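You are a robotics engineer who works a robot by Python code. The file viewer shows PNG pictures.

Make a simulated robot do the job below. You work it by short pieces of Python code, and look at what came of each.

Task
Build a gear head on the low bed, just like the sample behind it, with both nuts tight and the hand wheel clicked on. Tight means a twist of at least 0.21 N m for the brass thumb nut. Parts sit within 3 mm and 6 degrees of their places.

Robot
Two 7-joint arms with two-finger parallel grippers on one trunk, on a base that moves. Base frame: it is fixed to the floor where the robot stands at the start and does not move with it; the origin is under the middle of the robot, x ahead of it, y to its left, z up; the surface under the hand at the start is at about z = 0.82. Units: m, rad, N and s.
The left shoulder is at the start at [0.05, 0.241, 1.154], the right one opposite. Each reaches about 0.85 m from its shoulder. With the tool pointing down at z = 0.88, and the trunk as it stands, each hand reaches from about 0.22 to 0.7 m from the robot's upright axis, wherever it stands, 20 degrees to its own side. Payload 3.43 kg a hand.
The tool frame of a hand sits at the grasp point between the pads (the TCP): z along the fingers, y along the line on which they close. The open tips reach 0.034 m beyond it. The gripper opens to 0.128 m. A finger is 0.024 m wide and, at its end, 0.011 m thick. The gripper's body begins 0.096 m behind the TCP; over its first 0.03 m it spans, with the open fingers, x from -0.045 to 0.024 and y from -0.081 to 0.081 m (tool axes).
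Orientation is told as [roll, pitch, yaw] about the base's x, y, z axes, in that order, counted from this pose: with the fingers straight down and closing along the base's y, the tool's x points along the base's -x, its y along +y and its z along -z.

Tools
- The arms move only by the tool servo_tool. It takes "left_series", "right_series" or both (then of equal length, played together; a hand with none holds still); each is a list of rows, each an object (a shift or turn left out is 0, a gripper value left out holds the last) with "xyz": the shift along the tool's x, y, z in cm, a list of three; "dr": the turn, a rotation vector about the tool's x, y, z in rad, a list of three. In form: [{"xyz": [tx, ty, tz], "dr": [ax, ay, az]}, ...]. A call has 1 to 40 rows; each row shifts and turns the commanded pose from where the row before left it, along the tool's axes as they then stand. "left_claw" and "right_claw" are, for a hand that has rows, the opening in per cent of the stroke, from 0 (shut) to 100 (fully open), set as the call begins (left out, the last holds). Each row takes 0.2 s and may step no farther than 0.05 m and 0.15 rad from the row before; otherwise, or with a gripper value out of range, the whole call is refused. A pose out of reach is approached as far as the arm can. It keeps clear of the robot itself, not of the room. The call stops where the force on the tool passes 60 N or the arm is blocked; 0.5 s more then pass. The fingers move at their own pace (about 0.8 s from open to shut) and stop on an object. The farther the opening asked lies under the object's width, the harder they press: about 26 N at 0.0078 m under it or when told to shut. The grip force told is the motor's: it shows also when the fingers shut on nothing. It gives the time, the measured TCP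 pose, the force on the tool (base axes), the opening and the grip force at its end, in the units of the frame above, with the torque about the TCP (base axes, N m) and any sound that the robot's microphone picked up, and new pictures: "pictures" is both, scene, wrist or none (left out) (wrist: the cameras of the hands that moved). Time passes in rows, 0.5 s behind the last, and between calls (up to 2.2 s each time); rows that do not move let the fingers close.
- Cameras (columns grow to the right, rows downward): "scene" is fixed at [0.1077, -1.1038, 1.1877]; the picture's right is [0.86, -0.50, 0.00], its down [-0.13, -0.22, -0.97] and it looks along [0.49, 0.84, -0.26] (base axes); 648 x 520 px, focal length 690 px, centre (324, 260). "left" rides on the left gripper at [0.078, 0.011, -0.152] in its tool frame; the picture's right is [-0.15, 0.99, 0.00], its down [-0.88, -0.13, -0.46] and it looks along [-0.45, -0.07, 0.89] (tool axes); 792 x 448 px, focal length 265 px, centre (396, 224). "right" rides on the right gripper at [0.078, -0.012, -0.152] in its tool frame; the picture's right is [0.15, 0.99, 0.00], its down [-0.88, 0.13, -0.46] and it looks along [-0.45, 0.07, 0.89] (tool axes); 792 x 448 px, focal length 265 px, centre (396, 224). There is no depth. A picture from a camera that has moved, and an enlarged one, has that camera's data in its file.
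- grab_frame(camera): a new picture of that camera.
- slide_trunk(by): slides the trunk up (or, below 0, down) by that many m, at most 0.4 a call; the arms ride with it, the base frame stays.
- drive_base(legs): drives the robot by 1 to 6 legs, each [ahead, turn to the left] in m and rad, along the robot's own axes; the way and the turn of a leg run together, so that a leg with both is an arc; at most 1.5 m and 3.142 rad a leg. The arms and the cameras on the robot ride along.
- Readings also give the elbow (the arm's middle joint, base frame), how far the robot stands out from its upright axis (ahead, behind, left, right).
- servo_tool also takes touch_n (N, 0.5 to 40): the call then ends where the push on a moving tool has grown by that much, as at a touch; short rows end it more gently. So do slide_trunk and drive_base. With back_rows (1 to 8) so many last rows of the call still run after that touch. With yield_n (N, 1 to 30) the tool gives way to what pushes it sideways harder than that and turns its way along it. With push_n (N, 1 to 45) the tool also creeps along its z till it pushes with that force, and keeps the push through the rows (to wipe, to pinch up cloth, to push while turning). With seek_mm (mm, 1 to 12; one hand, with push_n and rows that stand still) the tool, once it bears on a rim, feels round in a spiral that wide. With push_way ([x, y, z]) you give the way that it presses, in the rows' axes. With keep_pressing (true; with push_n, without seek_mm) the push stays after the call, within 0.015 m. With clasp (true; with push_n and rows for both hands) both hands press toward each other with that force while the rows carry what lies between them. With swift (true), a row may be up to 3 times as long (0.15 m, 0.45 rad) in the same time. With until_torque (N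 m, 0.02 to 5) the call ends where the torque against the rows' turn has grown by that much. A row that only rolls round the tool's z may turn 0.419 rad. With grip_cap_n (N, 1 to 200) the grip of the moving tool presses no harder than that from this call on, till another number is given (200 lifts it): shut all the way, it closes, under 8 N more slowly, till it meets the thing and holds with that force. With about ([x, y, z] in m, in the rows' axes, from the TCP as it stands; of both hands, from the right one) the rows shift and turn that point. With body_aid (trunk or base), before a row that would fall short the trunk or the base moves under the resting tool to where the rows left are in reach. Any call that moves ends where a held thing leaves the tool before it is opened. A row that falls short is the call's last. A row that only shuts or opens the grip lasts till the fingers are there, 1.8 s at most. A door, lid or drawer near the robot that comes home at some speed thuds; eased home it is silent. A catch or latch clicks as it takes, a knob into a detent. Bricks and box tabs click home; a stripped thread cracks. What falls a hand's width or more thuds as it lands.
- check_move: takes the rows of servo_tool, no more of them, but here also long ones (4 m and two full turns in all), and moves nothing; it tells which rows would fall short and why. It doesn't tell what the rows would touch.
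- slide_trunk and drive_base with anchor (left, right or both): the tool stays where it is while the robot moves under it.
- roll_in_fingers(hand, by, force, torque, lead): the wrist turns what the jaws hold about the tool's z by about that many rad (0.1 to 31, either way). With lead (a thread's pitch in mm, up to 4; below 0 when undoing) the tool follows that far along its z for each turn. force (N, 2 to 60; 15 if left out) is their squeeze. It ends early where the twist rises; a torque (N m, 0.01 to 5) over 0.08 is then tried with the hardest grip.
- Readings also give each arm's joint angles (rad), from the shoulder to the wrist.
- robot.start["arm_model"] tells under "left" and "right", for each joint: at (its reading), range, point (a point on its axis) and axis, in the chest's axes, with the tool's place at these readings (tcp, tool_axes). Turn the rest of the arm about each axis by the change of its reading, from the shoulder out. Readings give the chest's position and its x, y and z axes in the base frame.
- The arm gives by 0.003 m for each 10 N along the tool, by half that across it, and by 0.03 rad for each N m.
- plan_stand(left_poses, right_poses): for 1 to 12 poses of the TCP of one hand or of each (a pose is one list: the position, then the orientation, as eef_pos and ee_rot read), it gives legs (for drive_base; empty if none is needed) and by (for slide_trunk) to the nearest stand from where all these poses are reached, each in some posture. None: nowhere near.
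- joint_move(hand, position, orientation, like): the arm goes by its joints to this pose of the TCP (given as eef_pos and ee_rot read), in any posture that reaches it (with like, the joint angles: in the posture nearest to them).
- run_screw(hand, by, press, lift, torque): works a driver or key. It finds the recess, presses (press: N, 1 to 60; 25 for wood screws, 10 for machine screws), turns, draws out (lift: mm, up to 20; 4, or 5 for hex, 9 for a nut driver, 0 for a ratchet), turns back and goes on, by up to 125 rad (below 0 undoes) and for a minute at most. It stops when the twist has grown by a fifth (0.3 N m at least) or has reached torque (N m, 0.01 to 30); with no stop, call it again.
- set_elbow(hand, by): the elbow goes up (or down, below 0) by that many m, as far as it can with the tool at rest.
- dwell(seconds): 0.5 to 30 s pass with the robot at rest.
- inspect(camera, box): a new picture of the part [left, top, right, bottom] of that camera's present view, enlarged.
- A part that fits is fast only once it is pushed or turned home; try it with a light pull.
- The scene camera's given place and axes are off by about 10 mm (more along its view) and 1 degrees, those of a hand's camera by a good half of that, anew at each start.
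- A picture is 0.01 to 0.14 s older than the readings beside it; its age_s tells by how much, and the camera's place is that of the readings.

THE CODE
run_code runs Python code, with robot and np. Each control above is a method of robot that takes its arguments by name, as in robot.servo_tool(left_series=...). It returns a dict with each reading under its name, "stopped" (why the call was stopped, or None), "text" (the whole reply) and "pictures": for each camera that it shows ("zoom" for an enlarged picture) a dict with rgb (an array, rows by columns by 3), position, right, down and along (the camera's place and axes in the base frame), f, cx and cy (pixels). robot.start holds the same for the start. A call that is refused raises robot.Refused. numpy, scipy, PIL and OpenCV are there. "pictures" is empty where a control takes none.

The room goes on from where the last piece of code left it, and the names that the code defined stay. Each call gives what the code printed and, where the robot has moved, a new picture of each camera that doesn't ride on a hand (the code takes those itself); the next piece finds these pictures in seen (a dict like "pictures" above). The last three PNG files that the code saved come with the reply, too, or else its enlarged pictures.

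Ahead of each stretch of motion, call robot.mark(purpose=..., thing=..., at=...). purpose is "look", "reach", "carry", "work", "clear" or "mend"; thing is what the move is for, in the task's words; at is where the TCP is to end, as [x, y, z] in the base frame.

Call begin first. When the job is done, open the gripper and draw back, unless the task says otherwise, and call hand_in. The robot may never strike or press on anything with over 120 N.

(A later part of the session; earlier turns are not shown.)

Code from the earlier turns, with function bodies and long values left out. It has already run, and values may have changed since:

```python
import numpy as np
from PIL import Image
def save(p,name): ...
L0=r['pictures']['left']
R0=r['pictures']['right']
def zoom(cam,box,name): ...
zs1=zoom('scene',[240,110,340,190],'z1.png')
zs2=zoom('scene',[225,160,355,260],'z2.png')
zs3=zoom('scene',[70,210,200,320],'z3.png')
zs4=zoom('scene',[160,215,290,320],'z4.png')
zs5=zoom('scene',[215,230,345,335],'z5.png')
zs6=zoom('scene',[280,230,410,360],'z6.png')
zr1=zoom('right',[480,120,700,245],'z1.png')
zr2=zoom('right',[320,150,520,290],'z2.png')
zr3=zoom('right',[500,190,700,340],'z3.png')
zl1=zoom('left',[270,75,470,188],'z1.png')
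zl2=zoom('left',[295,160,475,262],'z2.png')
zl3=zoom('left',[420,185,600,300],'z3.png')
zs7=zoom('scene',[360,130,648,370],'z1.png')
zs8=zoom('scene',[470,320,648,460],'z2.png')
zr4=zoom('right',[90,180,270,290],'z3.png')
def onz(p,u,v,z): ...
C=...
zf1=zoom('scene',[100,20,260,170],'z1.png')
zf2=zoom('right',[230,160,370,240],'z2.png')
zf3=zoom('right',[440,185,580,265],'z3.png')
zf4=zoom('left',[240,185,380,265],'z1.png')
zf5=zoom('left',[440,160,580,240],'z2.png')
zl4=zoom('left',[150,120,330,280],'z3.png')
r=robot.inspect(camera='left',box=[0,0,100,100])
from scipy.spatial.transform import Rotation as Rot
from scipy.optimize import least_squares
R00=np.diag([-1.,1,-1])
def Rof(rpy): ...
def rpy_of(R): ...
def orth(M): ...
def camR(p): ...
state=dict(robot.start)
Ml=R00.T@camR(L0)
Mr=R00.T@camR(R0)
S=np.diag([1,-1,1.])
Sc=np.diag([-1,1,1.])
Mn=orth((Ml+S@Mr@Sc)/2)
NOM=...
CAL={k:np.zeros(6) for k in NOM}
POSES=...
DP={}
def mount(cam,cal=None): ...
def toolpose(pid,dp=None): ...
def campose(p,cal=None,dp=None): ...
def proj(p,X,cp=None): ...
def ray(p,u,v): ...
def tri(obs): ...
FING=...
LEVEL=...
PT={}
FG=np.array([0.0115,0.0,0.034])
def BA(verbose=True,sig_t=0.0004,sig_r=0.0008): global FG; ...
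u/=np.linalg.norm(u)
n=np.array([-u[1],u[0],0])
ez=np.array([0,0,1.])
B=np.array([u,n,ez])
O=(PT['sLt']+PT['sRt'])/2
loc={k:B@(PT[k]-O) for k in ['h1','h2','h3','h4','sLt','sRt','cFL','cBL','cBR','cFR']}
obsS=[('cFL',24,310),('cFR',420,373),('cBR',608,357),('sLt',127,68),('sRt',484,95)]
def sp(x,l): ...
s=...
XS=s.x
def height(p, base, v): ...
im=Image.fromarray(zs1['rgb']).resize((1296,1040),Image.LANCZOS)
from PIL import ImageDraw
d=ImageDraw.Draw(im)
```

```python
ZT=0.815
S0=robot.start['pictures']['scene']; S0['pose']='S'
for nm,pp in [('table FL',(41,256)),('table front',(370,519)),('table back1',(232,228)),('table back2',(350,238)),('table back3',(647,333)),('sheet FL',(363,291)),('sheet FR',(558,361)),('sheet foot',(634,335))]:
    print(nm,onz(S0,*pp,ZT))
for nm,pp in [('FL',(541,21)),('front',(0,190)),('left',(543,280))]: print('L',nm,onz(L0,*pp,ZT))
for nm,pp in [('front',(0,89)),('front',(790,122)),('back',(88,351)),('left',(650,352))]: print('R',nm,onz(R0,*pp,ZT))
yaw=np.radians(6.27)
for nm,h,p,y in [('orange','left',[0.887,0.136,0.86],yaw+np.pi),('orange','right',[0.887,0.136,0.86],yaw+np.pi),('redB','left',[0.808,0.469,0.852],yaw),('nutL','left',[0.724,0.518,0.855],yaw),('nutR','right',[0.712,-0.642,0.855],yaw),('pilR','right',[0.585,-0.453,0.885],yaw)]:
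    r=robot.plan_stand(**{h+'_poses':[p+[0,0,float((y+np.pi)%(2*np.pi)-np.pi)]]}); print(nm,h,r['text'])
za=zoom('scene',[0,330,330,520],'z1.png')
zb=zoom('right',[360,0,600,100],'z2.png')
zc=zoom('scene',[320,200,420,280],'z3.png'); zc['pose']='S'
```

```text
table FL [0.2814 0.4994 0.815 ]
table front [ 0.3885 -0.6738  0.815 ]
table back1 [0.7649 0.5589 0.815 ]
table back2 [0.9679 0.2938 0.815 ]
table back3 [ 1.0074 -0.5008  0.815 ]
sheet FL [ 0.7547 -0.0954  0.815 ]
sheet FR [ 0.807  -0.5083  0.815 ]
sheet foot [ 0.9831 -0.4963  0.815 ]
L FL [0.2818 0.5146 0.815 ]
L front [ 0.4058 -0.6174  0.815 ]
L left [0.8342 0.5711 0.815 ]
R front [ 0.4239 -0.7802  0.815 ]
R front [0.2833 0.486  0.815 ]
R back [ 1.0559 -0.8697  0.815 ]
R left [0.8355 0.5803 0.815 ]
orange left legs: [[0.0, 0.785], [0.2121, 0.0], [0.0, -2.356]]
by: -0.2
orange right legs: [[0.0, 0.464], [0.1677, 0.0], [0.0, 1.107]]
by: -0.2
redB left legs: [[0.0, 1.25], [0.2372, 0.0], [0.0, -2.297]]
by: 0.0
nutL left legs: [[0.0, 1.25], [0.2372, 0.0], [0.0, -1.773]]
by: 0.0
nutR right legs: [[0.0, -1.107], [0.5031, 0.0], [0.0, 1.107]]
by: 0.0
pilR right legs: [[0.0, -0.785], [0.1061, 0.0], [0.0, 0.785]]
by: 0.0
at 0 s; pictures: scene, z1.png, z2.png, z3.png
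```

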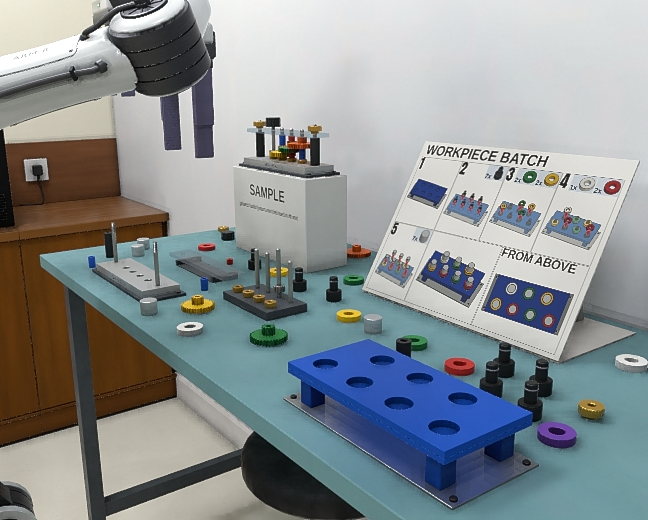

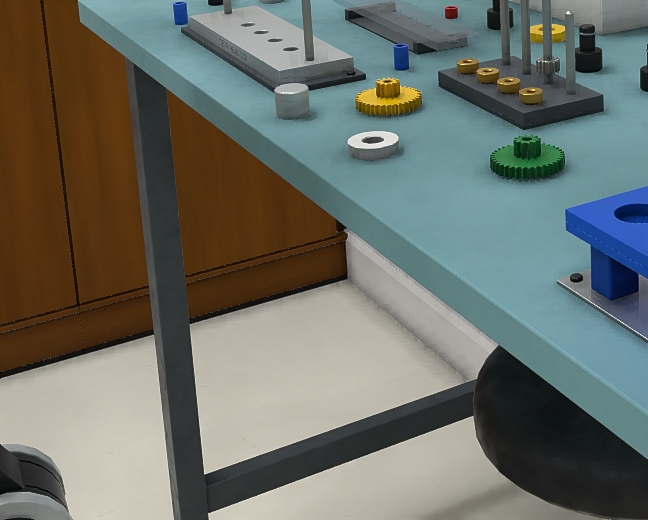

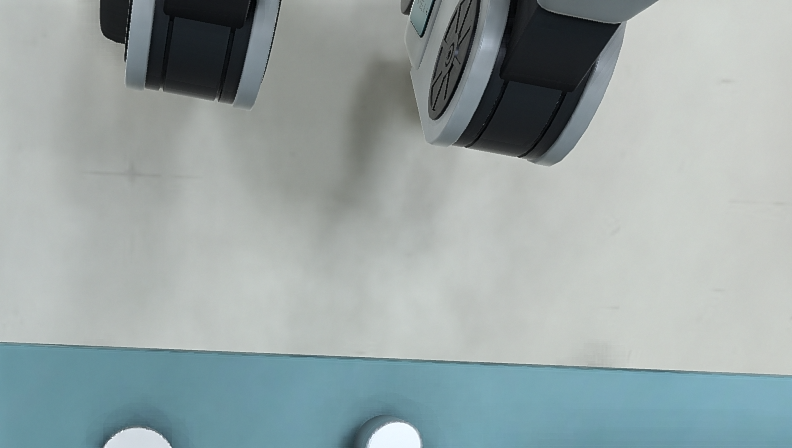

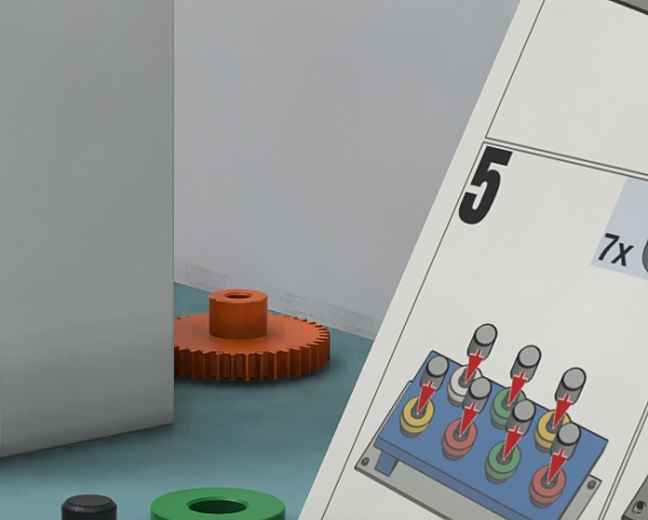

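```python
def nu(X): return np.round([X@n,X@u,X[2]],4)
za['pose']='S'; zb['pose']='R0'
for nm,pp in [('skirt1',(349,279)),('skirt2',(465,378))]: print(nm,nu(onz(za,*pp,0)))
for nm,pp in [('wallL',(560,176)),('wallL',(630,165))]: print(nm,nu(onz(L0,*pp,0)))
for nm,pp in [('wallL',(560,182)),('wallL',(630,170))]: print(nm,nu(onz(L0,*pp,0.1)))
print('knees',tri([(L0,255,52),(R0,420,31)]),tri([(L0,342,33),(R0,518,48)]))
def toolray(p,a,b,z):
    t,M=mount(POSES[p['pose']][0]); d=M@np.array([(a-p['cx'])/p['f'],(b-p['cy'])/p['f'],1]); return t+d*(z-t[2])/d[2]
for pp in [(213,291),(167,343),(601,336),(660,396),(143,330),(668,380)]: print(pp,toolray(R0,*pp,-0.096),toolray(R0,*pp,-0.11))
for k in ['sLt','h1','h4','sRt','b1','b4','s1','s4','Ytop','Gtop','blueA','blueB','redA','wheel','nutL','nutR','pilL','pilR']: print(k,nu(PT[k]))
for x in [0.7,0.75,0.8,0.85,0.9,1.0,1.3]:
    pl=n*x+u*(-0.24)+ez*0.9; pr=n*x+u*0.24+ez*0.9
    r=robot.plan_stand(left_poses=[list(pl)+[0,0,yaw]],right_poses=[list(pr)+[0,0,yaw]]); print(x,r['text'].replace('\n',' '))
```

```text
skirt1 [ 0.9529 -1.2185  0.    ]
skirt2 [ 0.9508 -0.7433  0.    ]
wallL [ 0.992  -0.9447  0.    ]
wallL [ 1.024  -1.2902  0.    ]
wallL [ 0.9775 -0.8923  0.1   ]
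wallL [ 1.0015 -1.2152  0.1   ]
knees (array([ 0.1912, -0.1226,  0.4587]), [0.1, 0.1]) (array([0.1883, 0.1352, 0.4625]), [1.5, 1.5])
(213, 291) [ 0.026  -0.0606 -0.096 ] [ 0.0399 -0.05   -0.11  ]
(167, 343) [ 0.0018 -0.0785 -0.096 ] [ 0.0216 -0.0636 -0.11  ]
(601, 336) [ 0.0257  0.0556 -0.096 ] [ 0.0397  0.0381 -0.11  ]
(660, 396) [ 0.      0.0917 -0.096 ] [ 0.0202  0.0654 -0.11  ]
(143, 330) [ 0.0068 -0.0844 -0.096 ] [ 0.0253 -0.0681 -0.11  ]
(668, 380) [ 0.0089  0.089  -0.096 ] [ 0.027   0.0634 -0.11  ]
sLt [ 0.4244 -0.2334  0.9166]
h1 [ 0.4246 -0.1765  0.8353]
h4 [ 0.4246 -0.0657  0.8353]
sRt [ 0.4249 -0.0203  0.9165]
b1 [0.5301 0.086  0.8407]
b4 [0.5302 0.1939 0.8407]
s1 [0.5695 0.0863 0.9029]
s4 [0.5698 0.1939 0.9032]
Ytop [0.4485 0.0914 0.8387]
Gtop [0.4681 0.2883 0.8387]
blueA [ 0.3948 -0.2976  0.8382]
blueB [ 0.5088 -0.0043  0.8382]
redA [ 0.6374 -0.1436  0.8267]
wheel [ 0.7463 -0.3544  0.8344]
nutL [ 0.7763 -0.4353  0.8303]
nutR [0.6371 0.7163 0.8304]
pilL [ 0.4558 -0.3565  0.871 ]
pilR [0.5316 0.5143 0.8709]
0.7 legs: [[0.0, 0.464], [0.1677, 0.0], [0.0, -0.464]] by: 0.0
0.75 legs: [[0.0, 0.464], [0.1677, 0.0], [0.0, -0.464]] by: 0.0
0.8 legs: None by: None
0.85 legs: None by: None
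0.9 legs: None by: None
1.0 legs: None by: None
1.3 legs: None by: None
at 0 s; pictures: scene
```

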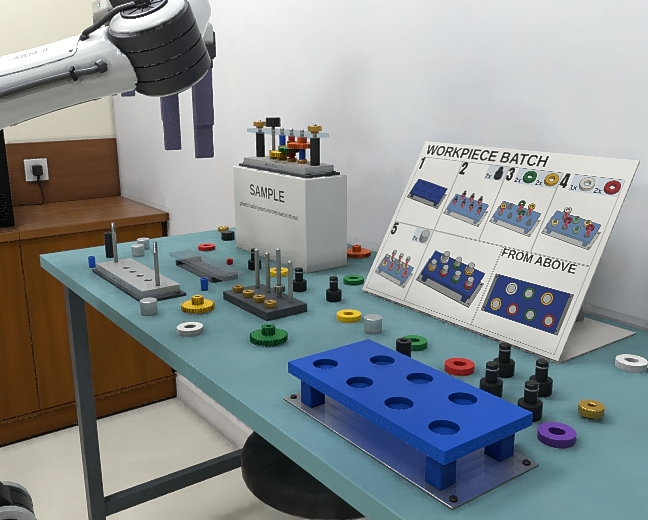

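```python
for pp in [(174,283),(375,338)]: print('back edge',nu(onz(zc,*pp,ZT)))
print('box BR',nu(onz(zc,174,425,ZT)),'gear',nu(onz(zc,238,294,ZT+0.0235)))
for pp in [(455,212),(107,83)]: print('box',nu(onz(zs5,*pp,ZT)))
for pp in [(693,372)]: print('box L',nu(onz(zl2,*pp,ZT)))
# sheet corners: left edge is in a plane of constant u
def onplane(p,a,b,nv,c):
    o,d=ray(p,a,b); return o+d*(c-o@nv)/(d@nv)
fl=onz(zs7,29,349,ZT); fr=onz(zs7,452,506,ZT); print(nu(fl),nu(fr))
print('sheet top',nu(onplane(zs7,163,25,u,fl@u)),nu(onplane(zs7,630,66,u,fr@u)))
print('box top',nu(onplane(zs2,400,109,u,0.014)),nu(onplane(zs2,607,89,u,0.014)))
zd=zoom('right',[20,290,200,400],'z1.png'); zd['pose']='R0'
ze=zoom('left',[20,320,220,448],'z2.png'); ze['pose']='L0'
zg=zoom('left',[500,100,700,230],'z3.png'); zg['pose']='L0'
```

```text
back edge [ 0.9513 -0.1436  0.815 ]
back edge [ 0.9552 -0.0344  0.815 ]
box BR [0.8276 0.0156 0.815 ] gear [ 0.8969 -0.0381  0.8385]
box [0.7277 0.0112 0.815 ]
box [ 0.7256 -0.2763  0.815 ]
box L [ 0.7265 -0.2696  0.815 ]
[0.7385 0.1768 0.815 ] [0.7387 0.5984 0.815 ]
sheet top [0.8845 0.1768 1.0795] [0.8905 0.5984 1.0801]
box top [0.7259 0.014  1.0042] [0.8283 0.014  1.0035]
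at 0 s; pictures: z1.png, z2.png, z3.png
```

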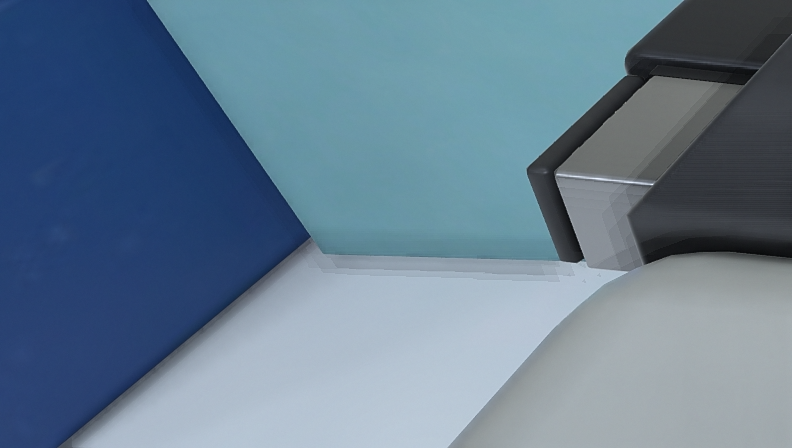

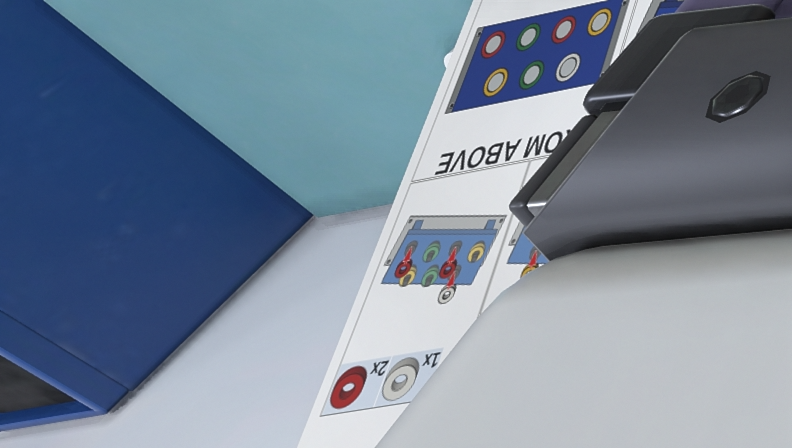

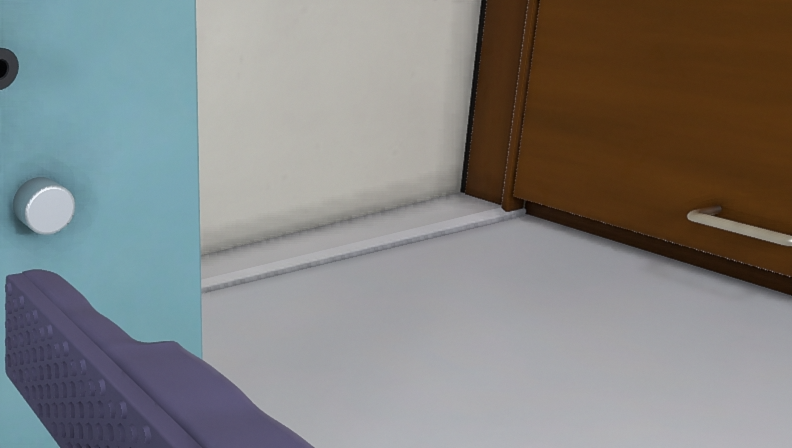

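```python
def toolx(p,a,b,x):
    t,M=mount(POSES[p['pose']][0]); d=M@np.array([(a-p['cx'])/p['f'],(b-p['cy'])/p['f'],1]); return t+d*(x-t[0])/d[0]
for pp in [(485,145),(450,145),(415,170),(380,212),(325,262),(265,263),(200,320),(145,380),(65,447)]:
    X=toolx(zf2,*pp,0.012); print('finger: up from tip %.1f thick %.1f'%((0.034-X[2])*1000,(-X[1]-0.064)*1000))
from scipy.spatial.transform import Slerp
YAW=np.arctan2(n[1],n[0])
def Ry(deg): return Rof([0,0,YAW+np.radians(deg)])
def W(nn,uu,z): return n*nn+u*uu+ez*z
CMD={'left':(POSES['L0'][1].copy(),Rof([0,0,0])),'right':(POSES['R0'][1].copy(),Rof([0,0,0]))}
def meas(h): return np.array(state[h+'_eef_pos']),Rof(state[h+'_ee_rot'])
def ang(A,B_): return np.linalg.norm(Rot.from_matrix(A.T@B_).as_rotvec())
def dense(start,wps,rad=0.03):
    P=[start[0]]+[np.array(w[0],float) for w in wps]; Rs=[start[1]]+[w[1] for w in wps]
    rr=[0]+[(w[2] if len(w)>2 else rad) for w in wps]
    m=len(P); sl=Slerp(np.arange(m),Rot.from_matrix(np.array(Rs)))
    L=[max(np.linalg.norm(P[i+1]-P[i]),1e-9) for i in range(m-1)]
    pts=[];par=[]; a0=0
    for i in range(m-1):
        b=min(rr[i+1]/L[i],0.5 if i>0 else 0.9) if i<m-2 else 0
        for s in np.linspace(a0,1-b,40): pts.append(P[i]+(P[i+1]-P[i])*s); par.append(i+s)
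        if i<m-2:
            a0=min(rr[i+1]/L[i+1],0.5 if i<m-3 else 0.9)
            A=P[i]+(P[i+1]-P[i])*(1-b); Cc=P[i+1]+(P[i+2]-P[i+1])*a0
            for s in np.linspace(0,1,30)[1:-1]:
                pts.append((1-s)**2*A+2*s*(1-s)*P[i+1]+s*s*Cc); par.append((1-s)**2*(i+1-b)+2*s*(1-s)*(i+1)+s*s*(i+1+a0))
    return np.array(pts),np.clip(np.array(par),0,m-1),sl
def plan(start,wps,v=0.035,w=0.12,N=None,rad=0.03,ramp=2.0):
    pts,par,sl=dense(start,wps,rad); Rr=sl(par)
    ds=np.maximum(np.linalg.norm(np.diff(pts,axis=0),axis=1)/v,(Rr[:-1].inv()*Rr[1:]).magnitude()/w)+1e-9
    T=np.r_[0,np.cumsum(ds)]
    if N is None: N=int(np.ceil(T[-1]+ramp*min(1,T[-1])))
    N=max(N,1); k=np.arange(N)+0.5
    sp_=np.minimum(1,np.minimum(k/ramp,(N-k)/ramp)); tt=np.cumsum(sp_)/sp_.sum()*T[-1]
    return [(np.array([np.interp(t,T,pts[:,j]) for j in range(3)]),sl(np.interp(t,T,par)).as_matrix()) for t in tt]
def torows(start,poses):
    p,R=start; rows=[]
    for q,Q in poses:
        rows.append({'xyz':[float(x) for x in (R.T@(q-p))*100],'dr':[float(x) for x in Rot.from_matrix(R.T@Q).as_rotvec()]}); p,R=q,Q
    return rows
LOG=[]
def upd(r):
    for k,v in r.items():
        if k not in('pictures',): state[k]=v
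    LOG.append({k:v for k,v in r.items() if k!='pictures'})
def show(h):
    p,R=meas(h); c,Q=CMD[h]
    print(h,'t',state['time_s'],'pos',p,'rot',state[h+'_ee_rot'],'err',((p-c)*1000).round(1),(Rot.from_matrix(R@Q.T).as_rotvec()*1000).round(1),'F',state[h+'_ft_force'],'T',state[h+'_ft_torque'],'w',state[h+'_gripper_width'],'g',state[h+'_grasp_force'],'stop',state['stopped'])
def extra(r):
    ls=[l for l in r['text'].split('\n') if not any(l.startswith(k) for k in ('time_s','left_','right_','trunk travel','robot x','stands out','chest '))]
    if ls: print('  >>',' | '.join(ls))
def pct(w): return float(np.clip(w/0.128*100,0,100))
def go(paths,claw={},v=0.035,w=0.12,rad=0.03,ramp=2.0,check=False,pre=0,post=0,**kw):
    pl={h:plan(CMD[h],wp,v,w,None,rad,ramp) for h,wp in paths.items()}
    N=max(len(x) for x in pl.values())
    pl={h:[CMD[h]]*pre+plan(CMD[h],wp,v,w,N,rad,ramp) for h,wp in paths.items()}
    pl={h:x+[x[-1]]*post for h,x in pl.items()}
    args={h+'_series':torows(CMD[h],x) for h,x in pl.items()}
    if check:
        r=robot.check_move(**args); print(N,'rows:',r['text']); return r
    for h,c in claw.items(): args[h+'_claw']=pct(c)
    r=robot.servo_tool(**args,**kw); upd(r)
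    for h in pl:
        CMD[h]=pl[h][-1]; show(h)
    extra(r); return r
RD=Ry(-47)
PARK_L=W(0.44,-0.44,1.03)
hov=np.r_[PT['b1'][:2],0.955]
r=go({'right':[(hov+[0,0,0.04],RD),(hov,RD)],'left':[(PARK_L,Ry(0))]},check=True)
print(r.keys())
```

```text
finger: up from tip -0.2 thick 3.0
finger: up from tip 1.6 thick 7.1
finger: up from tip 11.9 thick 8.4
finger: up from tip 26.2 thick 8.0
finger: up from tip 41.4 thick 8.8
finger: up from tip 43.5 thick 14.2
finger: up from tip 57.8 thick 14.7
finger: up from tip 70.2 thick 14.2
finger: up from tip 82.3 thick 14.9
11 rows: every row is in reach
dict_keys(['stopped', 'text', 'every row is in reach', 'pictures'])
at 0 s; pictures: scene
```

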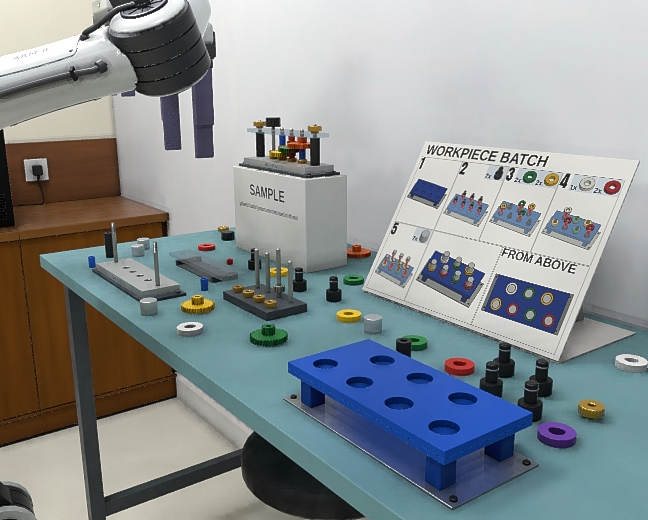

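```python
r=go({'right':[(hov,RD),(np.r_[PT['b1'][:2],0.867],RD),(np.r_[PT['b1'][:2],0.96],RD),(np.r_[PT['h1'][:2],0.97],RD),(np.r_[PT['h1'][:2],0.87],RD)],'left':[(PARK_L,Ry(0))]},check=True)
if 'every row' in r['text']:
    robot.mark(purpose='reach',thing='first brass bush',at=[float(x) for x in hov])
    r=go({'right':[(hov+[0,0,0.04],RD),(hov,RD)],'left':[(PARK_L,Ry(0))]},claw={'right':0.028},v=0.03)
    print(r['text'])
NP=[0]
def newpose(h):
    NP[0]+=1; pid='%s%d'%(h[0].upper(),NP[0]); p,R=meas(h); VIEW[pid]=(h,p,R); CUR[h]=pid; return pid
VIEW=dict(POSES); CUR={}
def toolpose(pid,dp=None):
    cam,t,R=VIEW[pid]; d=(DP if dp is None else dp).get(pid)
    if d is not None: t=t+d[:3]; R=Rot.from_rotvec(d[3:]).as_matrix()@R
    return t,R
def campose(p,cal=None,dp=None):
    cam=VIEW[p['pose']][0]; t,R=toolpose(p['pose'],dp); mt,M=mount(cam,cal)
    return t+R@mt,R@M
def snap(h,name=None,new=True):
    if h=='scene': pid='S'
    else: pid=newpose(h) if new else CUR[h]
    p=robot.grab_frame(camera=h)['pictures'][h]; p['pose']=pid
    if name: save(p,name)
    return p
R1=snap('right','z1.png'); L1=snap('left','z2.png')
for p,h in [(R1,'right'),(L1,'left')]:
    t,R=meas(h); print(p['position']-(t+R@NOM[h][0]),Rot.from_matrix(camR(p)@(R@NOM[h][1]).T).as_rotvec())
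```

```text
24 rows: right hand would fall short: row 19, 20, 21 (row 19: the arm would meet the robot's body; short by 0.03 m and 0.0 rad; no clear posture reaches the last pose from here; it does with the tool turned by [0.262, 0.017, 0.0] rad about the base axes; with body_aid the robot looks for a place from which the rows are in reach)
[ 0.0031  0.0002 -0.0011] [ 0.0016  0.001  -0.0007]
[ 0.0003 -0.002   0.0012] [ 0.0006 -0.      0.0023]
at 0 s; pictures: scene, z1.png, z2.png
```

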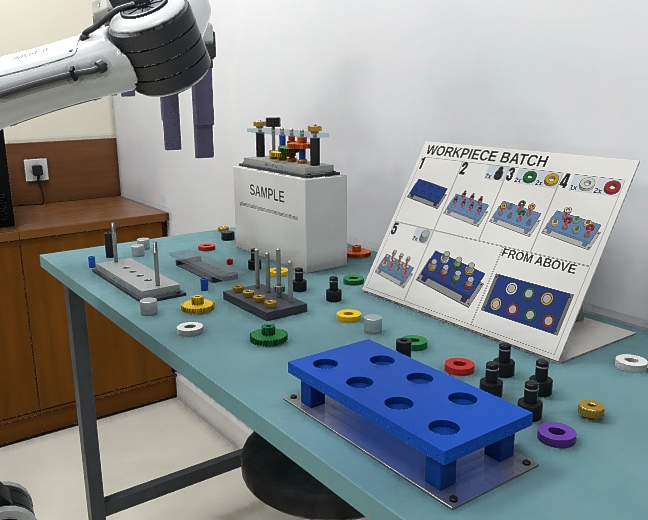

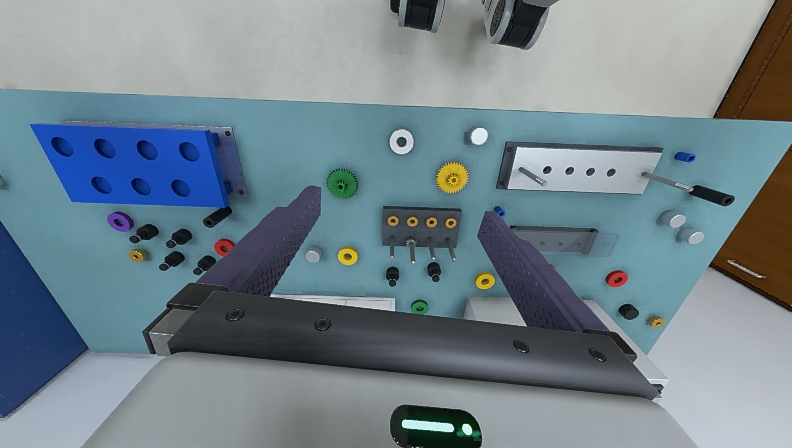

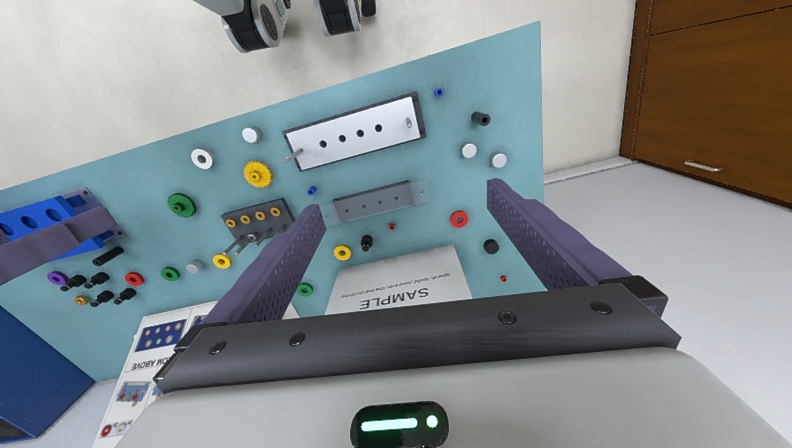

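```python
def chk(paths):
    N=max(len(x) for x in paths.values()); a={}
    for h,x in paths.items(): x=list(x)+[x[-1]]*(N-len(x)); a[h+'_series']=torows(CMD[h],[(np.array(w[0]),w[1]) for w in x])
    print(robot.check_move(**a)['text'])
chk({'right':[(hov,RD),(hov,RD),(np.r_[PT['h1'][:2],0.97],RD),(np.r_[PT['h1'][:2],0.87],RD)],'left':[(PARK_L,Ry(0))]})
chk({'right':[(hov,RD),(np.r_[PT['h1'][:2],0.87],RD),(np.r_[PT['h1'][:2],0.91],RD),(np.r_[PT['h4'][:2],0.97],RD)],'left':[(PARK_L,Ry(0))]})
chk({'right':[(hov,RD),(hov,RD),(np.r_[PT['h1'][:2],0.97],RD)],'left':[(PARK_L+[0,0.1,0],Ry(0))]})
chk({'right':[(hov,RD),(hov,RD),(np.r_[PT['h1'][:2],0.97],RD)]})
```

```text
right hand would fall short: row 3, 4 (row 3: the arm would meet the robot's body; short by 0.075 m and 0.0 rad; no clear posture reaches the last pose from here; it does with the tool turned by [0.262, 0.017, 0.0] rad about the base axes; with body_aid the robot looks for a place from which the rows are in reach)
right hand would fall short: row 2, 3, 4 (row 2: the arm would meet the robot's body; short by 0.079 m and 0.0 rad; another posture of the arm reaches the last pose; with body_aid the robot looks for a place from which the rows are in reach)
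right hand would fall short: row 3 (row 3: the arm would meet the robot's body; short by 0.076 m and 0.0 rad; no clear posture reaches the last pose from here; it does with the tool turned by [0.524, 0.035, 0.0] rad about the base axes; with body_aid the robot looks for a place from which the rows are in reach)
right hand would fall short: row 3 (row 3: the arm would meet the other arm; short by 0.089 m and 0.0 rad; no clear posture reaches the last pose from here; it does with the tool turned by [0.524, 0.035, 0.0] rad about the base axes; with body_aid the robot looks for a place from which the rows are in reach)
at 0 s; pictures: scene
```

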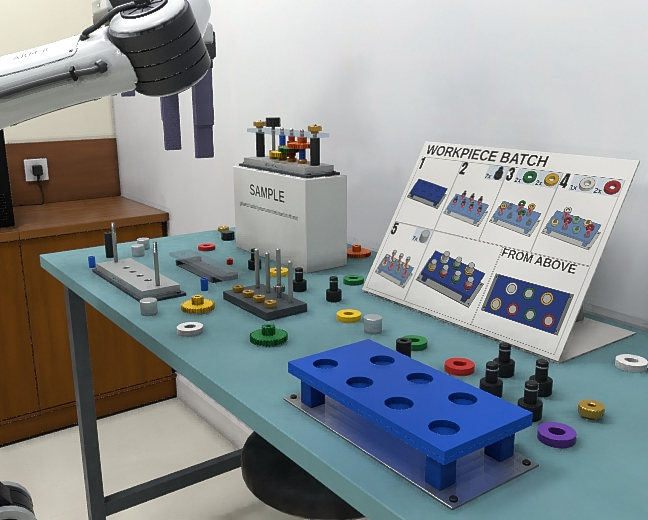

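```python
import time
def chk(paths,pr=True):
    N=max(len(x) for x in paths.values()); a={}
    for h,x in paths.items(): x=list(x)+[x[-1]]*(N-len(x)); a[h+'_series']=torows(CMD[h],[(np.array(w[0]),w[1]) for w in x])
    t=robot.check_move(**a)['text']
    if pr: print(t)
    return t
t0=time.time()
Ra=Rof([0,0,np.radians(-55)])
for x in [0.18,0.24,0.30,0.36,0.42,0.48,0.54,0.60]:
    line=''
    for y in [-0.4,-0.3,-0.2,-0.1,0,0.05,0.1,0.15,0.2,0.25]:
        t=chk({'right':[([0.42,-0.15,0.95],Ra),([x,y,0.95],Ra),([x,y,0.87],Ra)],'left':[([0.35,0.6,1.05],Ry(0))]},False)
        line+=' %-6s'%('ok' if 'every' in t else ('body' if 'body;' in t else ('arm' if 'other arm' in t else 'X'))+('*' if 'another posture' in t else ''))
    print(x,line,round(time.time()-t0))
    if time.time()-t0>100: break
```

```text
0.18  X      X      X      X      body   body   body   body   body   body   4
0.24  ok     X      X      ok     ok     ok     ok     ok     body   body   7
0.3  ok     ok     ok     ok     ok     ok     ok     ok     body   body   9
0.36  ok     ok     ok     ok     ok     ok     ok     ok     body   body   12
0.42  ok     ok     ok     ok     ok     ok     ok     ok     body   body   14
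0.48  ok     ok     ok     ok     ok     ok     ok     body   body   body   17
0.54  ok     ok     ok     ok     ok     ok     body   body   body   body   20
0.6  ok     ok     ok     ok     ok     body   body   body   body   body   22
at 0 s; pictures: scene
```

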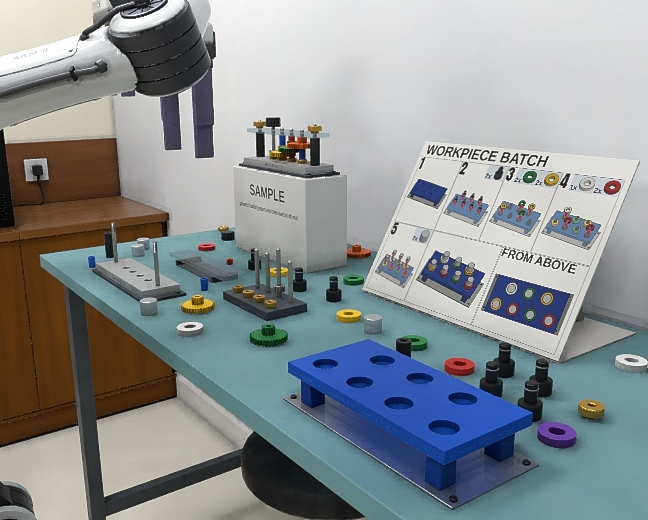

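```python
def base(): return np.array(state['robot x, y, heading'])
def legs_to(nb,ub,hd):
    b=base(); T=W(nb,ub,0)[:2]; d=T-b[:2]; a=np.arctan2(d[1],d[0]); wrap=lambda x:(x+np.pi)%(2*np.pi)-np.pi
    return [[0.0,float(wrap(a-b[2]))],[float(np.linalg.norm(d)),0.0],[0.0,float(wrap(YAW+np.radians(hd)-a))]]
lg=legs_to(0.09,0.07,20); print(lg)
robot.mark(purpose='reach',thing='first brass bush',at=[float(x) for x in hov])
r=robot.drive_base(legs=lg); upd(r); print(r['text'])
for h in ('left','right'): CMD[h]=meas(h)
print(nu(np.r_[base()[:2],0]),np.degrees(base()[2]-YAW))
R1=snap('right','z1.png'); L1=snap('left','z2.png')
```

```text
[[0.0, -0.5666720539659744], [0.11557666084461933, 0.0], [0.0, 1.0252455233535898]]
time_s: 5.5
left_eef_pos: [0.3554, 0.36, 1.2031]
left_ee_rot: [0.002, 0.0, 0.468]
left_ft_force: [0.3, 0.5, -0.6]
left_ft_torque: [-0.02, -0.01, 0.0]
left_gripper_width: 0.1281
left_grasp_force: 0.0
left_joint angles: [-0.471, 2.473, 0.892, 1.525, 2.349, -1.747, 0.632]
left_elbow: [0.0638, 0.3896, 1.3741]
right_eef_pos: [0.5349, -0.0026, 1.1277]
right_ee_rot: [0.001, -0.002, 0.467]
right_ft_force: [-0.1, 0.5, -0.1]
right_ft_torque: [-0.02, 0.0, 0.0]
right_gripper_width: 0.128
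right_grasp_force: 0.0
right_joint angles: [1.833, 0.565, -1.227, 1.695, -1.264, 2.011, -1.904]
right_elbow: [0.5523, -0.2694, 1.2313]
trunk travel left (down, up): [-0.325, 0.076]
robot x, y, heading: [0.0969, -0.0595, 0.47]
stands out: [0.468, 0.28, 0.495, 0.46]
chest position: [0.098, -0.0619, 1.1543]
chest axes: [[0.8921, 0.4519, 0.0], [-0.4519, 0.8921, 0.0003], [0.0001, -0.0002, 1.0]]
[0.0898 0.0697 0.    ] 20.654691978566664
at 6 s; pictures: scene, z1.png, z2.png
```

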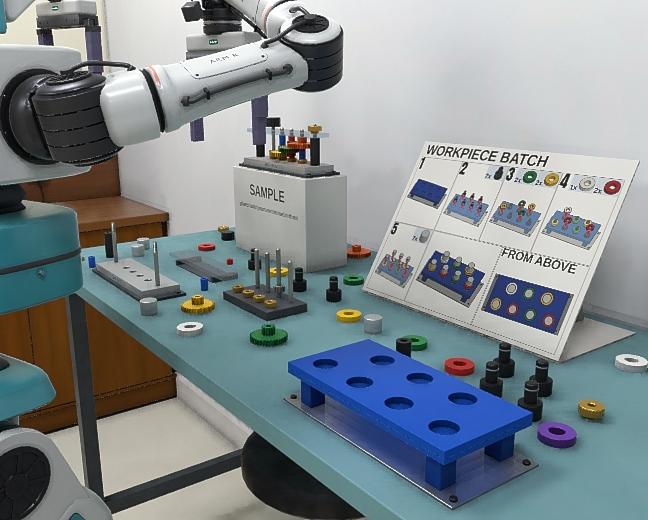

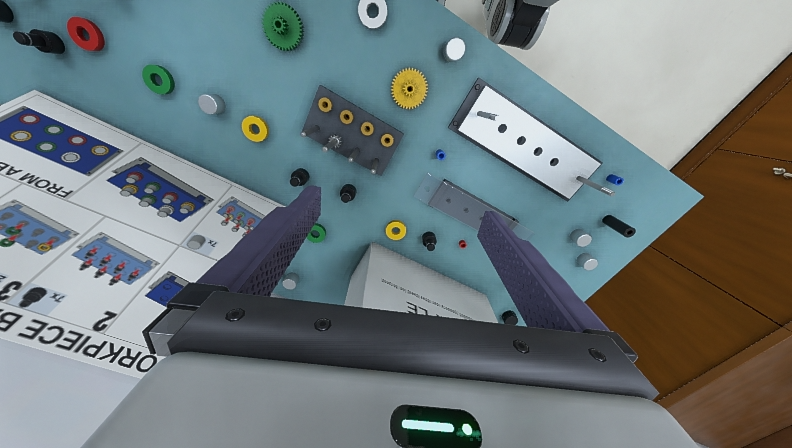

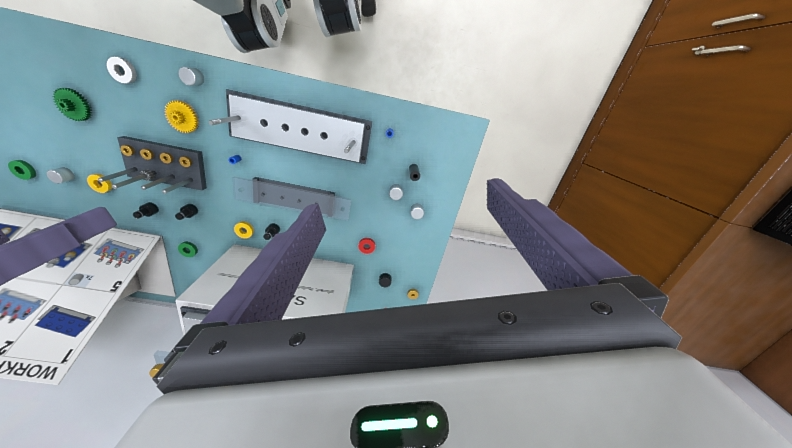

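```python
from scipy.ndimage import map_coordinates, gaussian_filter
def look(h,X,wd=None,name=None):
    full={'f':690. if h=='scene' else 265.,'cx':324. if h=='scene' else 396.,'cy':260. if h=='scene' else 224.,'pose':'S' if h=='scene' else CUR[h]}
    Wd,Hd=(648,520) if h=='scene' else (792,448)
    wd=wd or Wd/6; ht=wd*Hd/Wd; c=proj(full,X)
    if not(0<c[0]<Wd and 0<c[1]<Hd): return None
    l=float(np.clip(c[0]-wd/2,0,Wd-wd)); t=float(np.clip(c[1]-ht/2,0,Hd-ht))
    z=robot.inspect(camera=h,box=[int(round(l)),int(round(t)),int(round(l+wd)),int(round(t+ht))])['pictures']['zoom']; z['pose']=full['pose']
    if name: save(z,name)
    return z
def fitc(p,X,r,dl=(0.002,0.001,0.0006),arc=None,freer=True,ax=None,pol=0,cp=None):
    img=gaussian_filter(p['rgb'].astype(float),(0.8,0.8,0)); X=np.array(X,float); cp=cp or campose(p)
    e1,e2=(np.array([1.,0,0]),np.array([0,1.,0])) if ax is None else ax
    th=np.radians(np.arange(0,360,4.)) if arc is None else np.radians(np.concatenate([np.arange(a,b,3.) for a,b in arc]))
    D=np.cos(th)[:,None]*e1+np.sin(th)[:,None]*e2; r0=r
    for d in dl:
        s=np.linspace(-d,d,41); P=X+D[:,None,:]*(r+s)[None,:,None]; uv=proj(p,P,cp)
        ok=(uv[...,0].min(1)>1)&(uv[...,0].max(1)<img.shape[1]-2)&(uv[...,1].min(1)>1)&(uv[...,1].max(1)<img.shape[0]-2)
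        val=np.stack([map_coordinates(img[...,c],[uv[...,1]-0.5,uv[...,0]-0.5],order=1,mode='nearest') for c in range(3)],-1)
        gv=np.gradient(val,axis=1); g=np.linalg.norm(gv,axis=2) if pol==0 else np.maximum(0,pol*gv.sum(2))
        i=np.argmax(g*np.exp(-0.5*(s/d/1.2)**2),1); ok&=(i>0)&(i<40); gm=g[np.arange(len(i)),i]
        wv=np.maximum(g-0.6*gm[:,None],0)*(abs(np.arange(41)[None]-i[:,None])<=6); sm=(wv*s).sum(1)/(wv.sum(1)+1e-9)
        ok&=gm>0.15*np.median(gm)
        Q=(D*(r+sm)[:,None])[ok]; q=np.c_[Q@e1,Q@e2]
        f=least_squares(lambda x:np.r_[np.linalg.norm(q-x[:2],axis=1)-(x[2] if freer else r0),(x[2]-r0)*0.05],[0,0,r],loss='cauchy',f_scale=0.00012,x_scale=0.001)
        E=X+Q; X=X+f.x[0]*e1+f.x[1]*e2; r=f.x[2] if freer else r0
    inl=float(np.sum(abs(f.fun[:-1])<0.0002)/len(th))
    p.setdefault('ov',[]).append((proj(p,X+D*r,cp),proj(p,X,cp)))
    return X,r,inl
def overlay(p,name=None):
    im=Image.fromarray(p['rgb']); d=ImageDraw.Draw(im)
    for c,x in p.get('ov',[]):
        for a in c[::2]: d.point([a[0]-0.5,a[1]-0.5],fill=(255,0,255))
        d.line([x[0]-3.5,x[1]-.5,x[0]+2.5,x[1]-.5],fill=(255,0,255)); d.line([x[0]-.5,x[1]-3.5,x[0]-.5,x[1]+2.5],fill=(255,0,255))
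    if name: im.save(name)
    return im
def sheet(ims,name,cols=2):
    w_=max(i.size[0] for i in ims); h_=max(i.size[1] for i in ims); rows=(len(ims)+cols-1)//cols
    S_=Image.new('RGB',(w_*min(cols,len(ims)),h_*rows))
    for k,i in enumerate(ims): S_.paste(i,((k%cols)*w_,(k//cols)*h_))
    S_.save(name)
ims=[]; NEW={}
for h in ('right','left'):
    for grp,r_,pol in ((['h1','h2','h3','h4'],0.0075,1),(['b1','b2','b3','b4'],0.0098,-1)):
        z=look(h,np.mean([PT[k] for k in grp],0))
        for k in grp:
            X,rr,inl=fitc(z,PT[k],r_,dl=(0.003,0.0015,0.001),pol=pol); print(h,k,((X-PT[k])*1000).round(2),round(rr*1000,2),round(inl,2)); NEW[(h,k)]=(z,*proj(z,X))
        ims.append(overlay(z))
sheet(ims,'z1.png')
```

```text
right h1 [0.73 2.08 0.  ] 7.29 1.0
right h2 [0.79 1.88 0.  ] 7.31 1.0
right h3 [0.68 1.92 0.  ] 7.33 1.0
right h4 [0.68 1.97 0.  ] 7.36 1.0
right b1 [-0.27  1.45  0.  ] 9.77 0.97
right b2 [-0.61  1.48  0.  ] 9.8 0.97
right b3 [-0.56  1.6   0.  ] 9.83 0.97
right b4 [-0.7   2.01  0.  ] 9.84 0.92
left h1 [-2.11  3.29  0.  ] 7.16 1.0
left h2 [-2.04  3.24  0.  ] 7.16 1.0
left h3 [-2.15  3.45  0.  ] 7.16 1.0
left h4 [-2.17  3.73  0.  ] 7.16 1.0
left b1 [-0.4  -0.62  0.  ] 9.31 0.29
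left b2 [ 0.26 -0.13  0.  ] 10.14 0.17
left b3 [0.52 0.26 0.  ] 9.44 0.31
left b4 [-0.4  -0.38  0.  ] 10.19 0.26
at 6 s; pictures: z1.png
```

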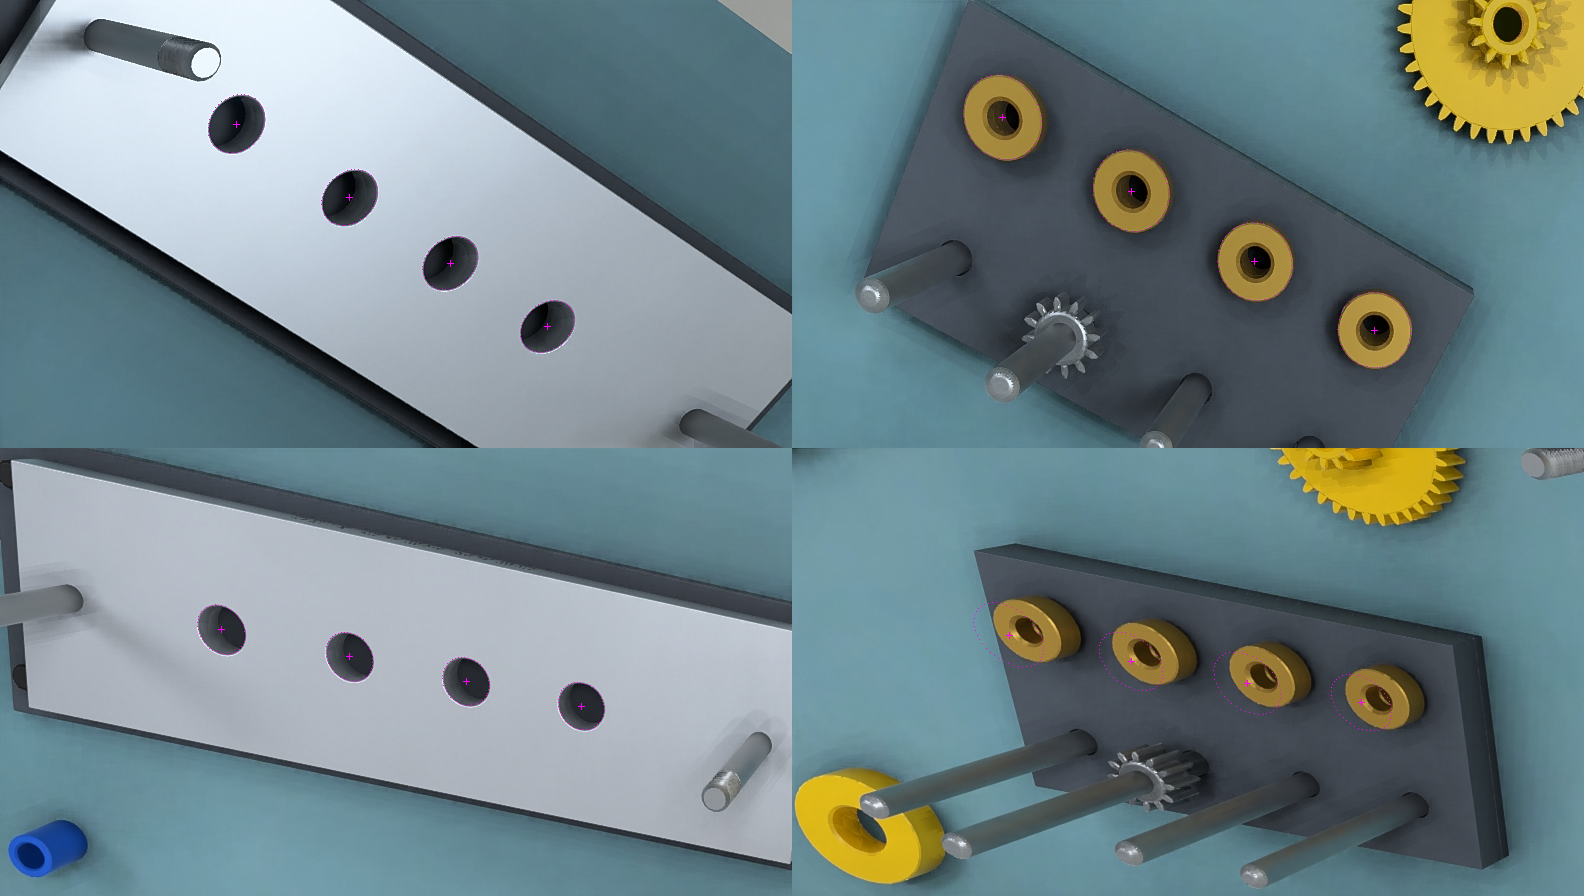

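```python
for (h,k),o in NEW.items():
    if h=='left' and k[0]=='b':
        z=o[0]; X=onz(z,*{'b4':(238,182),'b3':(357,204),'b2':(473,228),'b1':(589,251)}[k],PT[k][2]); X,rr,inl=fitc(z,X,0.0098,dl=(0.0015,0.001),pol=-1); print(k,rr,inl); o=(z,*proj(z,X))
    C[k].append(o+(0.7,))
zr_=NEW[('right','h1')][0]; zl_=NEW[('left','h1')][0]; zrb=NEW[('right','b1')][0]; zlb=NEW[('left','b1')][0]
C['sRt'].append((zr_,206,62)); C['sLt'].append((zl_,715,349)); C['blueB'].append((zl_,30,408)); C['Ytop'].append((zrb,716,24))
C['s4'].append((zrb,79,295)); C['s3'].append((zrb,210,383))
STAND={'L0':0,'R0':0}; STN=[1]; SC={0:np.zeros(3),1:np.zeros(3)}
for k in VIEW:
    if k not in STAND and k!='S': STAND[k]=1 if k in CUR.values() else 0
def newpose(h):
    NP[0]+=1; pid='%s%d'%(h[0].upper(),NP[0]); p,R=meas(h); VIEW[pid]=(h,p,R); CUR[h]=pid; STAND[pid]=STN[0]; return pid
def toolpose(pid,dp=None,sc=None):
    cam,t,R=VIEW[pid]; d=(DP if dp is None else dp).get(pid)
    if d is not None: t=t+d[:3]; R=Rot.from_rotvec(d[3:]).as_matrix()@R
    if pid!='S':
        s=(SC if sc is None else sc)[STAND[pid]]
        if s.any():
            Q=Rot.from_rotvec([0,0,s[2]]).as_matrix(); c=np.array([0.45,0.1,0]); t=Q@(t-c)+c+[s[0],s[1],0]; R=Q@R
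    return t,R
def campose(p,cal=None,dp=None,sc=None):
    cam=VIEW[p['pose']][0]; t,R=toolpose(p['pose'],dp,sc); mt,M=mount(cam,cal)
    return t+R@mt,R@M
def BA(verbose=True,sig_t=0.0004,sig_r=0.0009,sig_s=0.001):
    global FG
    names=[k for k in C if len(C[k])>=2]; cams=['left','right','scene']
    used={o[0]['pose'] for k in names for o in C[k]}; pids=[k for k in VIEW if k in used and k!='S']
    sts=[s for s in SC if s!=STN[0]]
    x0=np.concatenate([CAL[c] for c in cams]+[FG]+[SC[s] for s in sts]+[DP.get(k,np.zeros(6)) for k in pids]+[PT[k] if k in PT else tri(C[k])[0] for k in names])
    allp=pids+['S']; pi={k:i for i,k in enumerate(allp)}; ni={k:i for i,k in enumerate(names)}
    OB=[(pi[o[0]['pose']],ni[k],o[0]['f'],o[1]-o[0]['cx'],o[2]-o[0]['cy'],o[3] if len(o)>3 else 1.2) for k in names for o in C[k]]
    A=np.array(OB); ip=A[:,0].astype(int); iq=A[:,1].astype(int)
    T0=np.array([VIEW[k][1] for k in allp]); R0_=np.array([VIEW[k][2] for k in allp]); ic=np.array([cams.index(VIEW[k][0]) for k in allp])
    ist=np.array([sts.index(STAND[k]) if k!='S' and STAND[k] in sts else len(sts) for k in allp])
    NT=np.array([NOM[c][0] for c in cams]); NR=np.array([NOM[c][1] for c in cams]); c0=np.array([0.45,0.1,0])
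    n1=21+3*len(sts); n2=n1+6*len(pids)
    lev=[[ni[k] for k in g if k in ni] for g in LEVEL]
    def res(x,lab=None):
        cal=x[:18].reshape(3,6); fg=x[18:21]; sc=np.r_[x[21:n1].reshape(-1,3),np.zeros((1,3))]; dp=np.r_[x[n1:n2].reshape(-1,6),np.zeros((1,6))]; pt=x[n2:].reshape(-1,3)
        mt=NT+cal[:,:3]; M=NR@Rot.from_rotvec(cal[:,3:]).as_matrix()
        Q=Rot.from_rotvec(sc[:,2:3]*ez).as_matrix()[ist]
        t=np.einsum('nij,nj->ni',Q,T0+dp[:,:3]-c0)+c0+np.c_[sc[ist,:2],np.zeros(len(ist))]; R=Q@Rot.from_rotvec(dp[:,3:]).as_matrix()@R0_
        o=t+np.einsum('nij,nj->ni',R,mt[ic]); Rc=R@M[ic]
        d=np.einsum('ni,nij->nj',pt[iq]-o[ip],Rc[ip]); e=A[:,2:3]*d[:,:2]/d[:,2:3]-A[:,3:5]
        out=[(e/A[:,5:6]).ravel()]
        if lab is not None: lab+=[(names[b],allp[a],ee.round(1)) for a,b,ee in zip(ip,iq,e)]
        for p,uu,vv,sx,y in FING:
            j=cams.index(VIEW[p['pose']][0]); ee=proj(p,[sx*fg[0],y+np.sign(y)*fg[1],fg[2]],(mt[j],M[j]))-[uu,vv]; out.append(ee/2)
            if lab is not None: lab.append(('fing',p['pose'],ee.round(1)))
        out.append((fg-[0.0115,0,0.034])/[0.001,0.0007,0.0005])
        out.append((cal/(np.array([0.55,0.55,1])[:,None]*([0.008]*3+[0.014]*3))).ravel())
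        out.append((dp[:-1]/([sig_t]*3+[sig_r]*3)).ravel()); out.append((sc[:-1]/sig_s).ravel())
        for g in lev:
            if len(g)>1: out.append((pt[g,2]-pt[g,2].mean())/0.0002)
        return np.concatenate(out)
    sol=least_squares(res,x0,x_scale=0.001,loss='soft_l1',f_scale=2,max_nfev=25); x=sol.x
    for i,c in enumerate(cams): CAL[c]=x[6*i:6*i+6].copy()
    FG=x[18:21].copy()
    for i,s in enumerate(sts): SC[s]=x[21+3*i:24+3*i].copy()
    for i,k in enumerate(pids): DP[k]=x[n1+6*i:n1+6*i+6].copy()
    for i,k in enumerate(names): PT[k]=x[n2+3*i:n2+3*i+3].copy()
    lab=[]; res(x,lab); sd=np.sqrt(np.diag(np.linalg.inv(sol.jac.T@sol.jac)))
    if verbose:
        for i,c in enumerate(cams): print(c,(CAL[c]*1000).round(1),'sd',(sd[6*i:6*i+6]*1000).round(1))
        print('fg',FG,'cost',round(sol.cost,1),'stands',{s:(SC[s]*1000).round(1) for s in sts})
        print('bad',[l for l in lab if np.abs(l[2]).max()>2.5])
        print('dp',{k:(DP[k]*1000).round(1) for k in pids[-3:]})
BA()
for k in ['h1','h4','b1','b4','sLt','sRt']: print(k,PT[k])
hov=np.r_[PT['b1'][:2],0.955]
PARK_L=W(0.44,-0.44,1.03)
chk({'right':[(hov,RD),(np.r_[PT['b1'][:2],0.867],RD),(np.r_[PT['h1'][:2],0.97],RD),(np.r_[PT['h1'][:2],0.87],RD),(np.r_[PT['h1'][:2],0.97],RD),(np.r_[PT['b4'][:2],0.97],RD),(np.r_[PT['b4'][:2],0.86],RD),(np.r_[PT['Gtop'][:2],0.9],RD),(np.r_[PT['Gtop'][:2],0.85],RD),(np.r_[PT['Ytop'][:2],0.85],RD)],'left':[(PARK_L,Ry(0))]})
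```

```text
b1 0.00989932964307174 0.9888888888888889
b2 0.009913701597707181 0.9777777777777777
b3 0.009906416349618636 0.9444444444444444
b4 0.009897765392679371 0.9666666666666667
left [  2.2  -2.7  -0.6  -0.6 -10.4   0.8] sd [0.9 0.4 1.8 2.7 1.6 1.4]
right [ 4.5 -5.7 -3.  13.4 -0.9 -3.5] sd [1.  0.4 1.8 2.8 1.4 1.4]
scene [-16.8 -12.5   3.3   4.4 -11.7   6.6] sd [2.7 2.7 2.3 1.6 1.9 2.2]
fg [ 0.0114 -0.0006  0.0341] cost 42.8 stands {0: array([-0.4,  1. , -0.5])}
bad [('yelring', 'S', array([-0.6,  2.7]))]
dp {'R0': array([ 0.2, -0.1, -0.2, -0.1, -0.5, -0.9]), 'R3': array([-0.3,  0. ,  0.1, -0.1,  0.7,  0.8]), 'L4': array([ 0.4, -0.1,  0.3, -0.8, -0.8,  0.4])}
h1 [0.4006 0.223  0.8356]
h4 [0.4128 0.1128 0.8355]
b1 [ 0.5339 -0.0269  0.8407]
b4 [ 0.5458 -0.1339  0.8408]
sLt [0.3941 0.2792 0.9169]
sRt [0.418  0.0675 0.9169]
every row is in reach
at 6 s; pictures: scene
```

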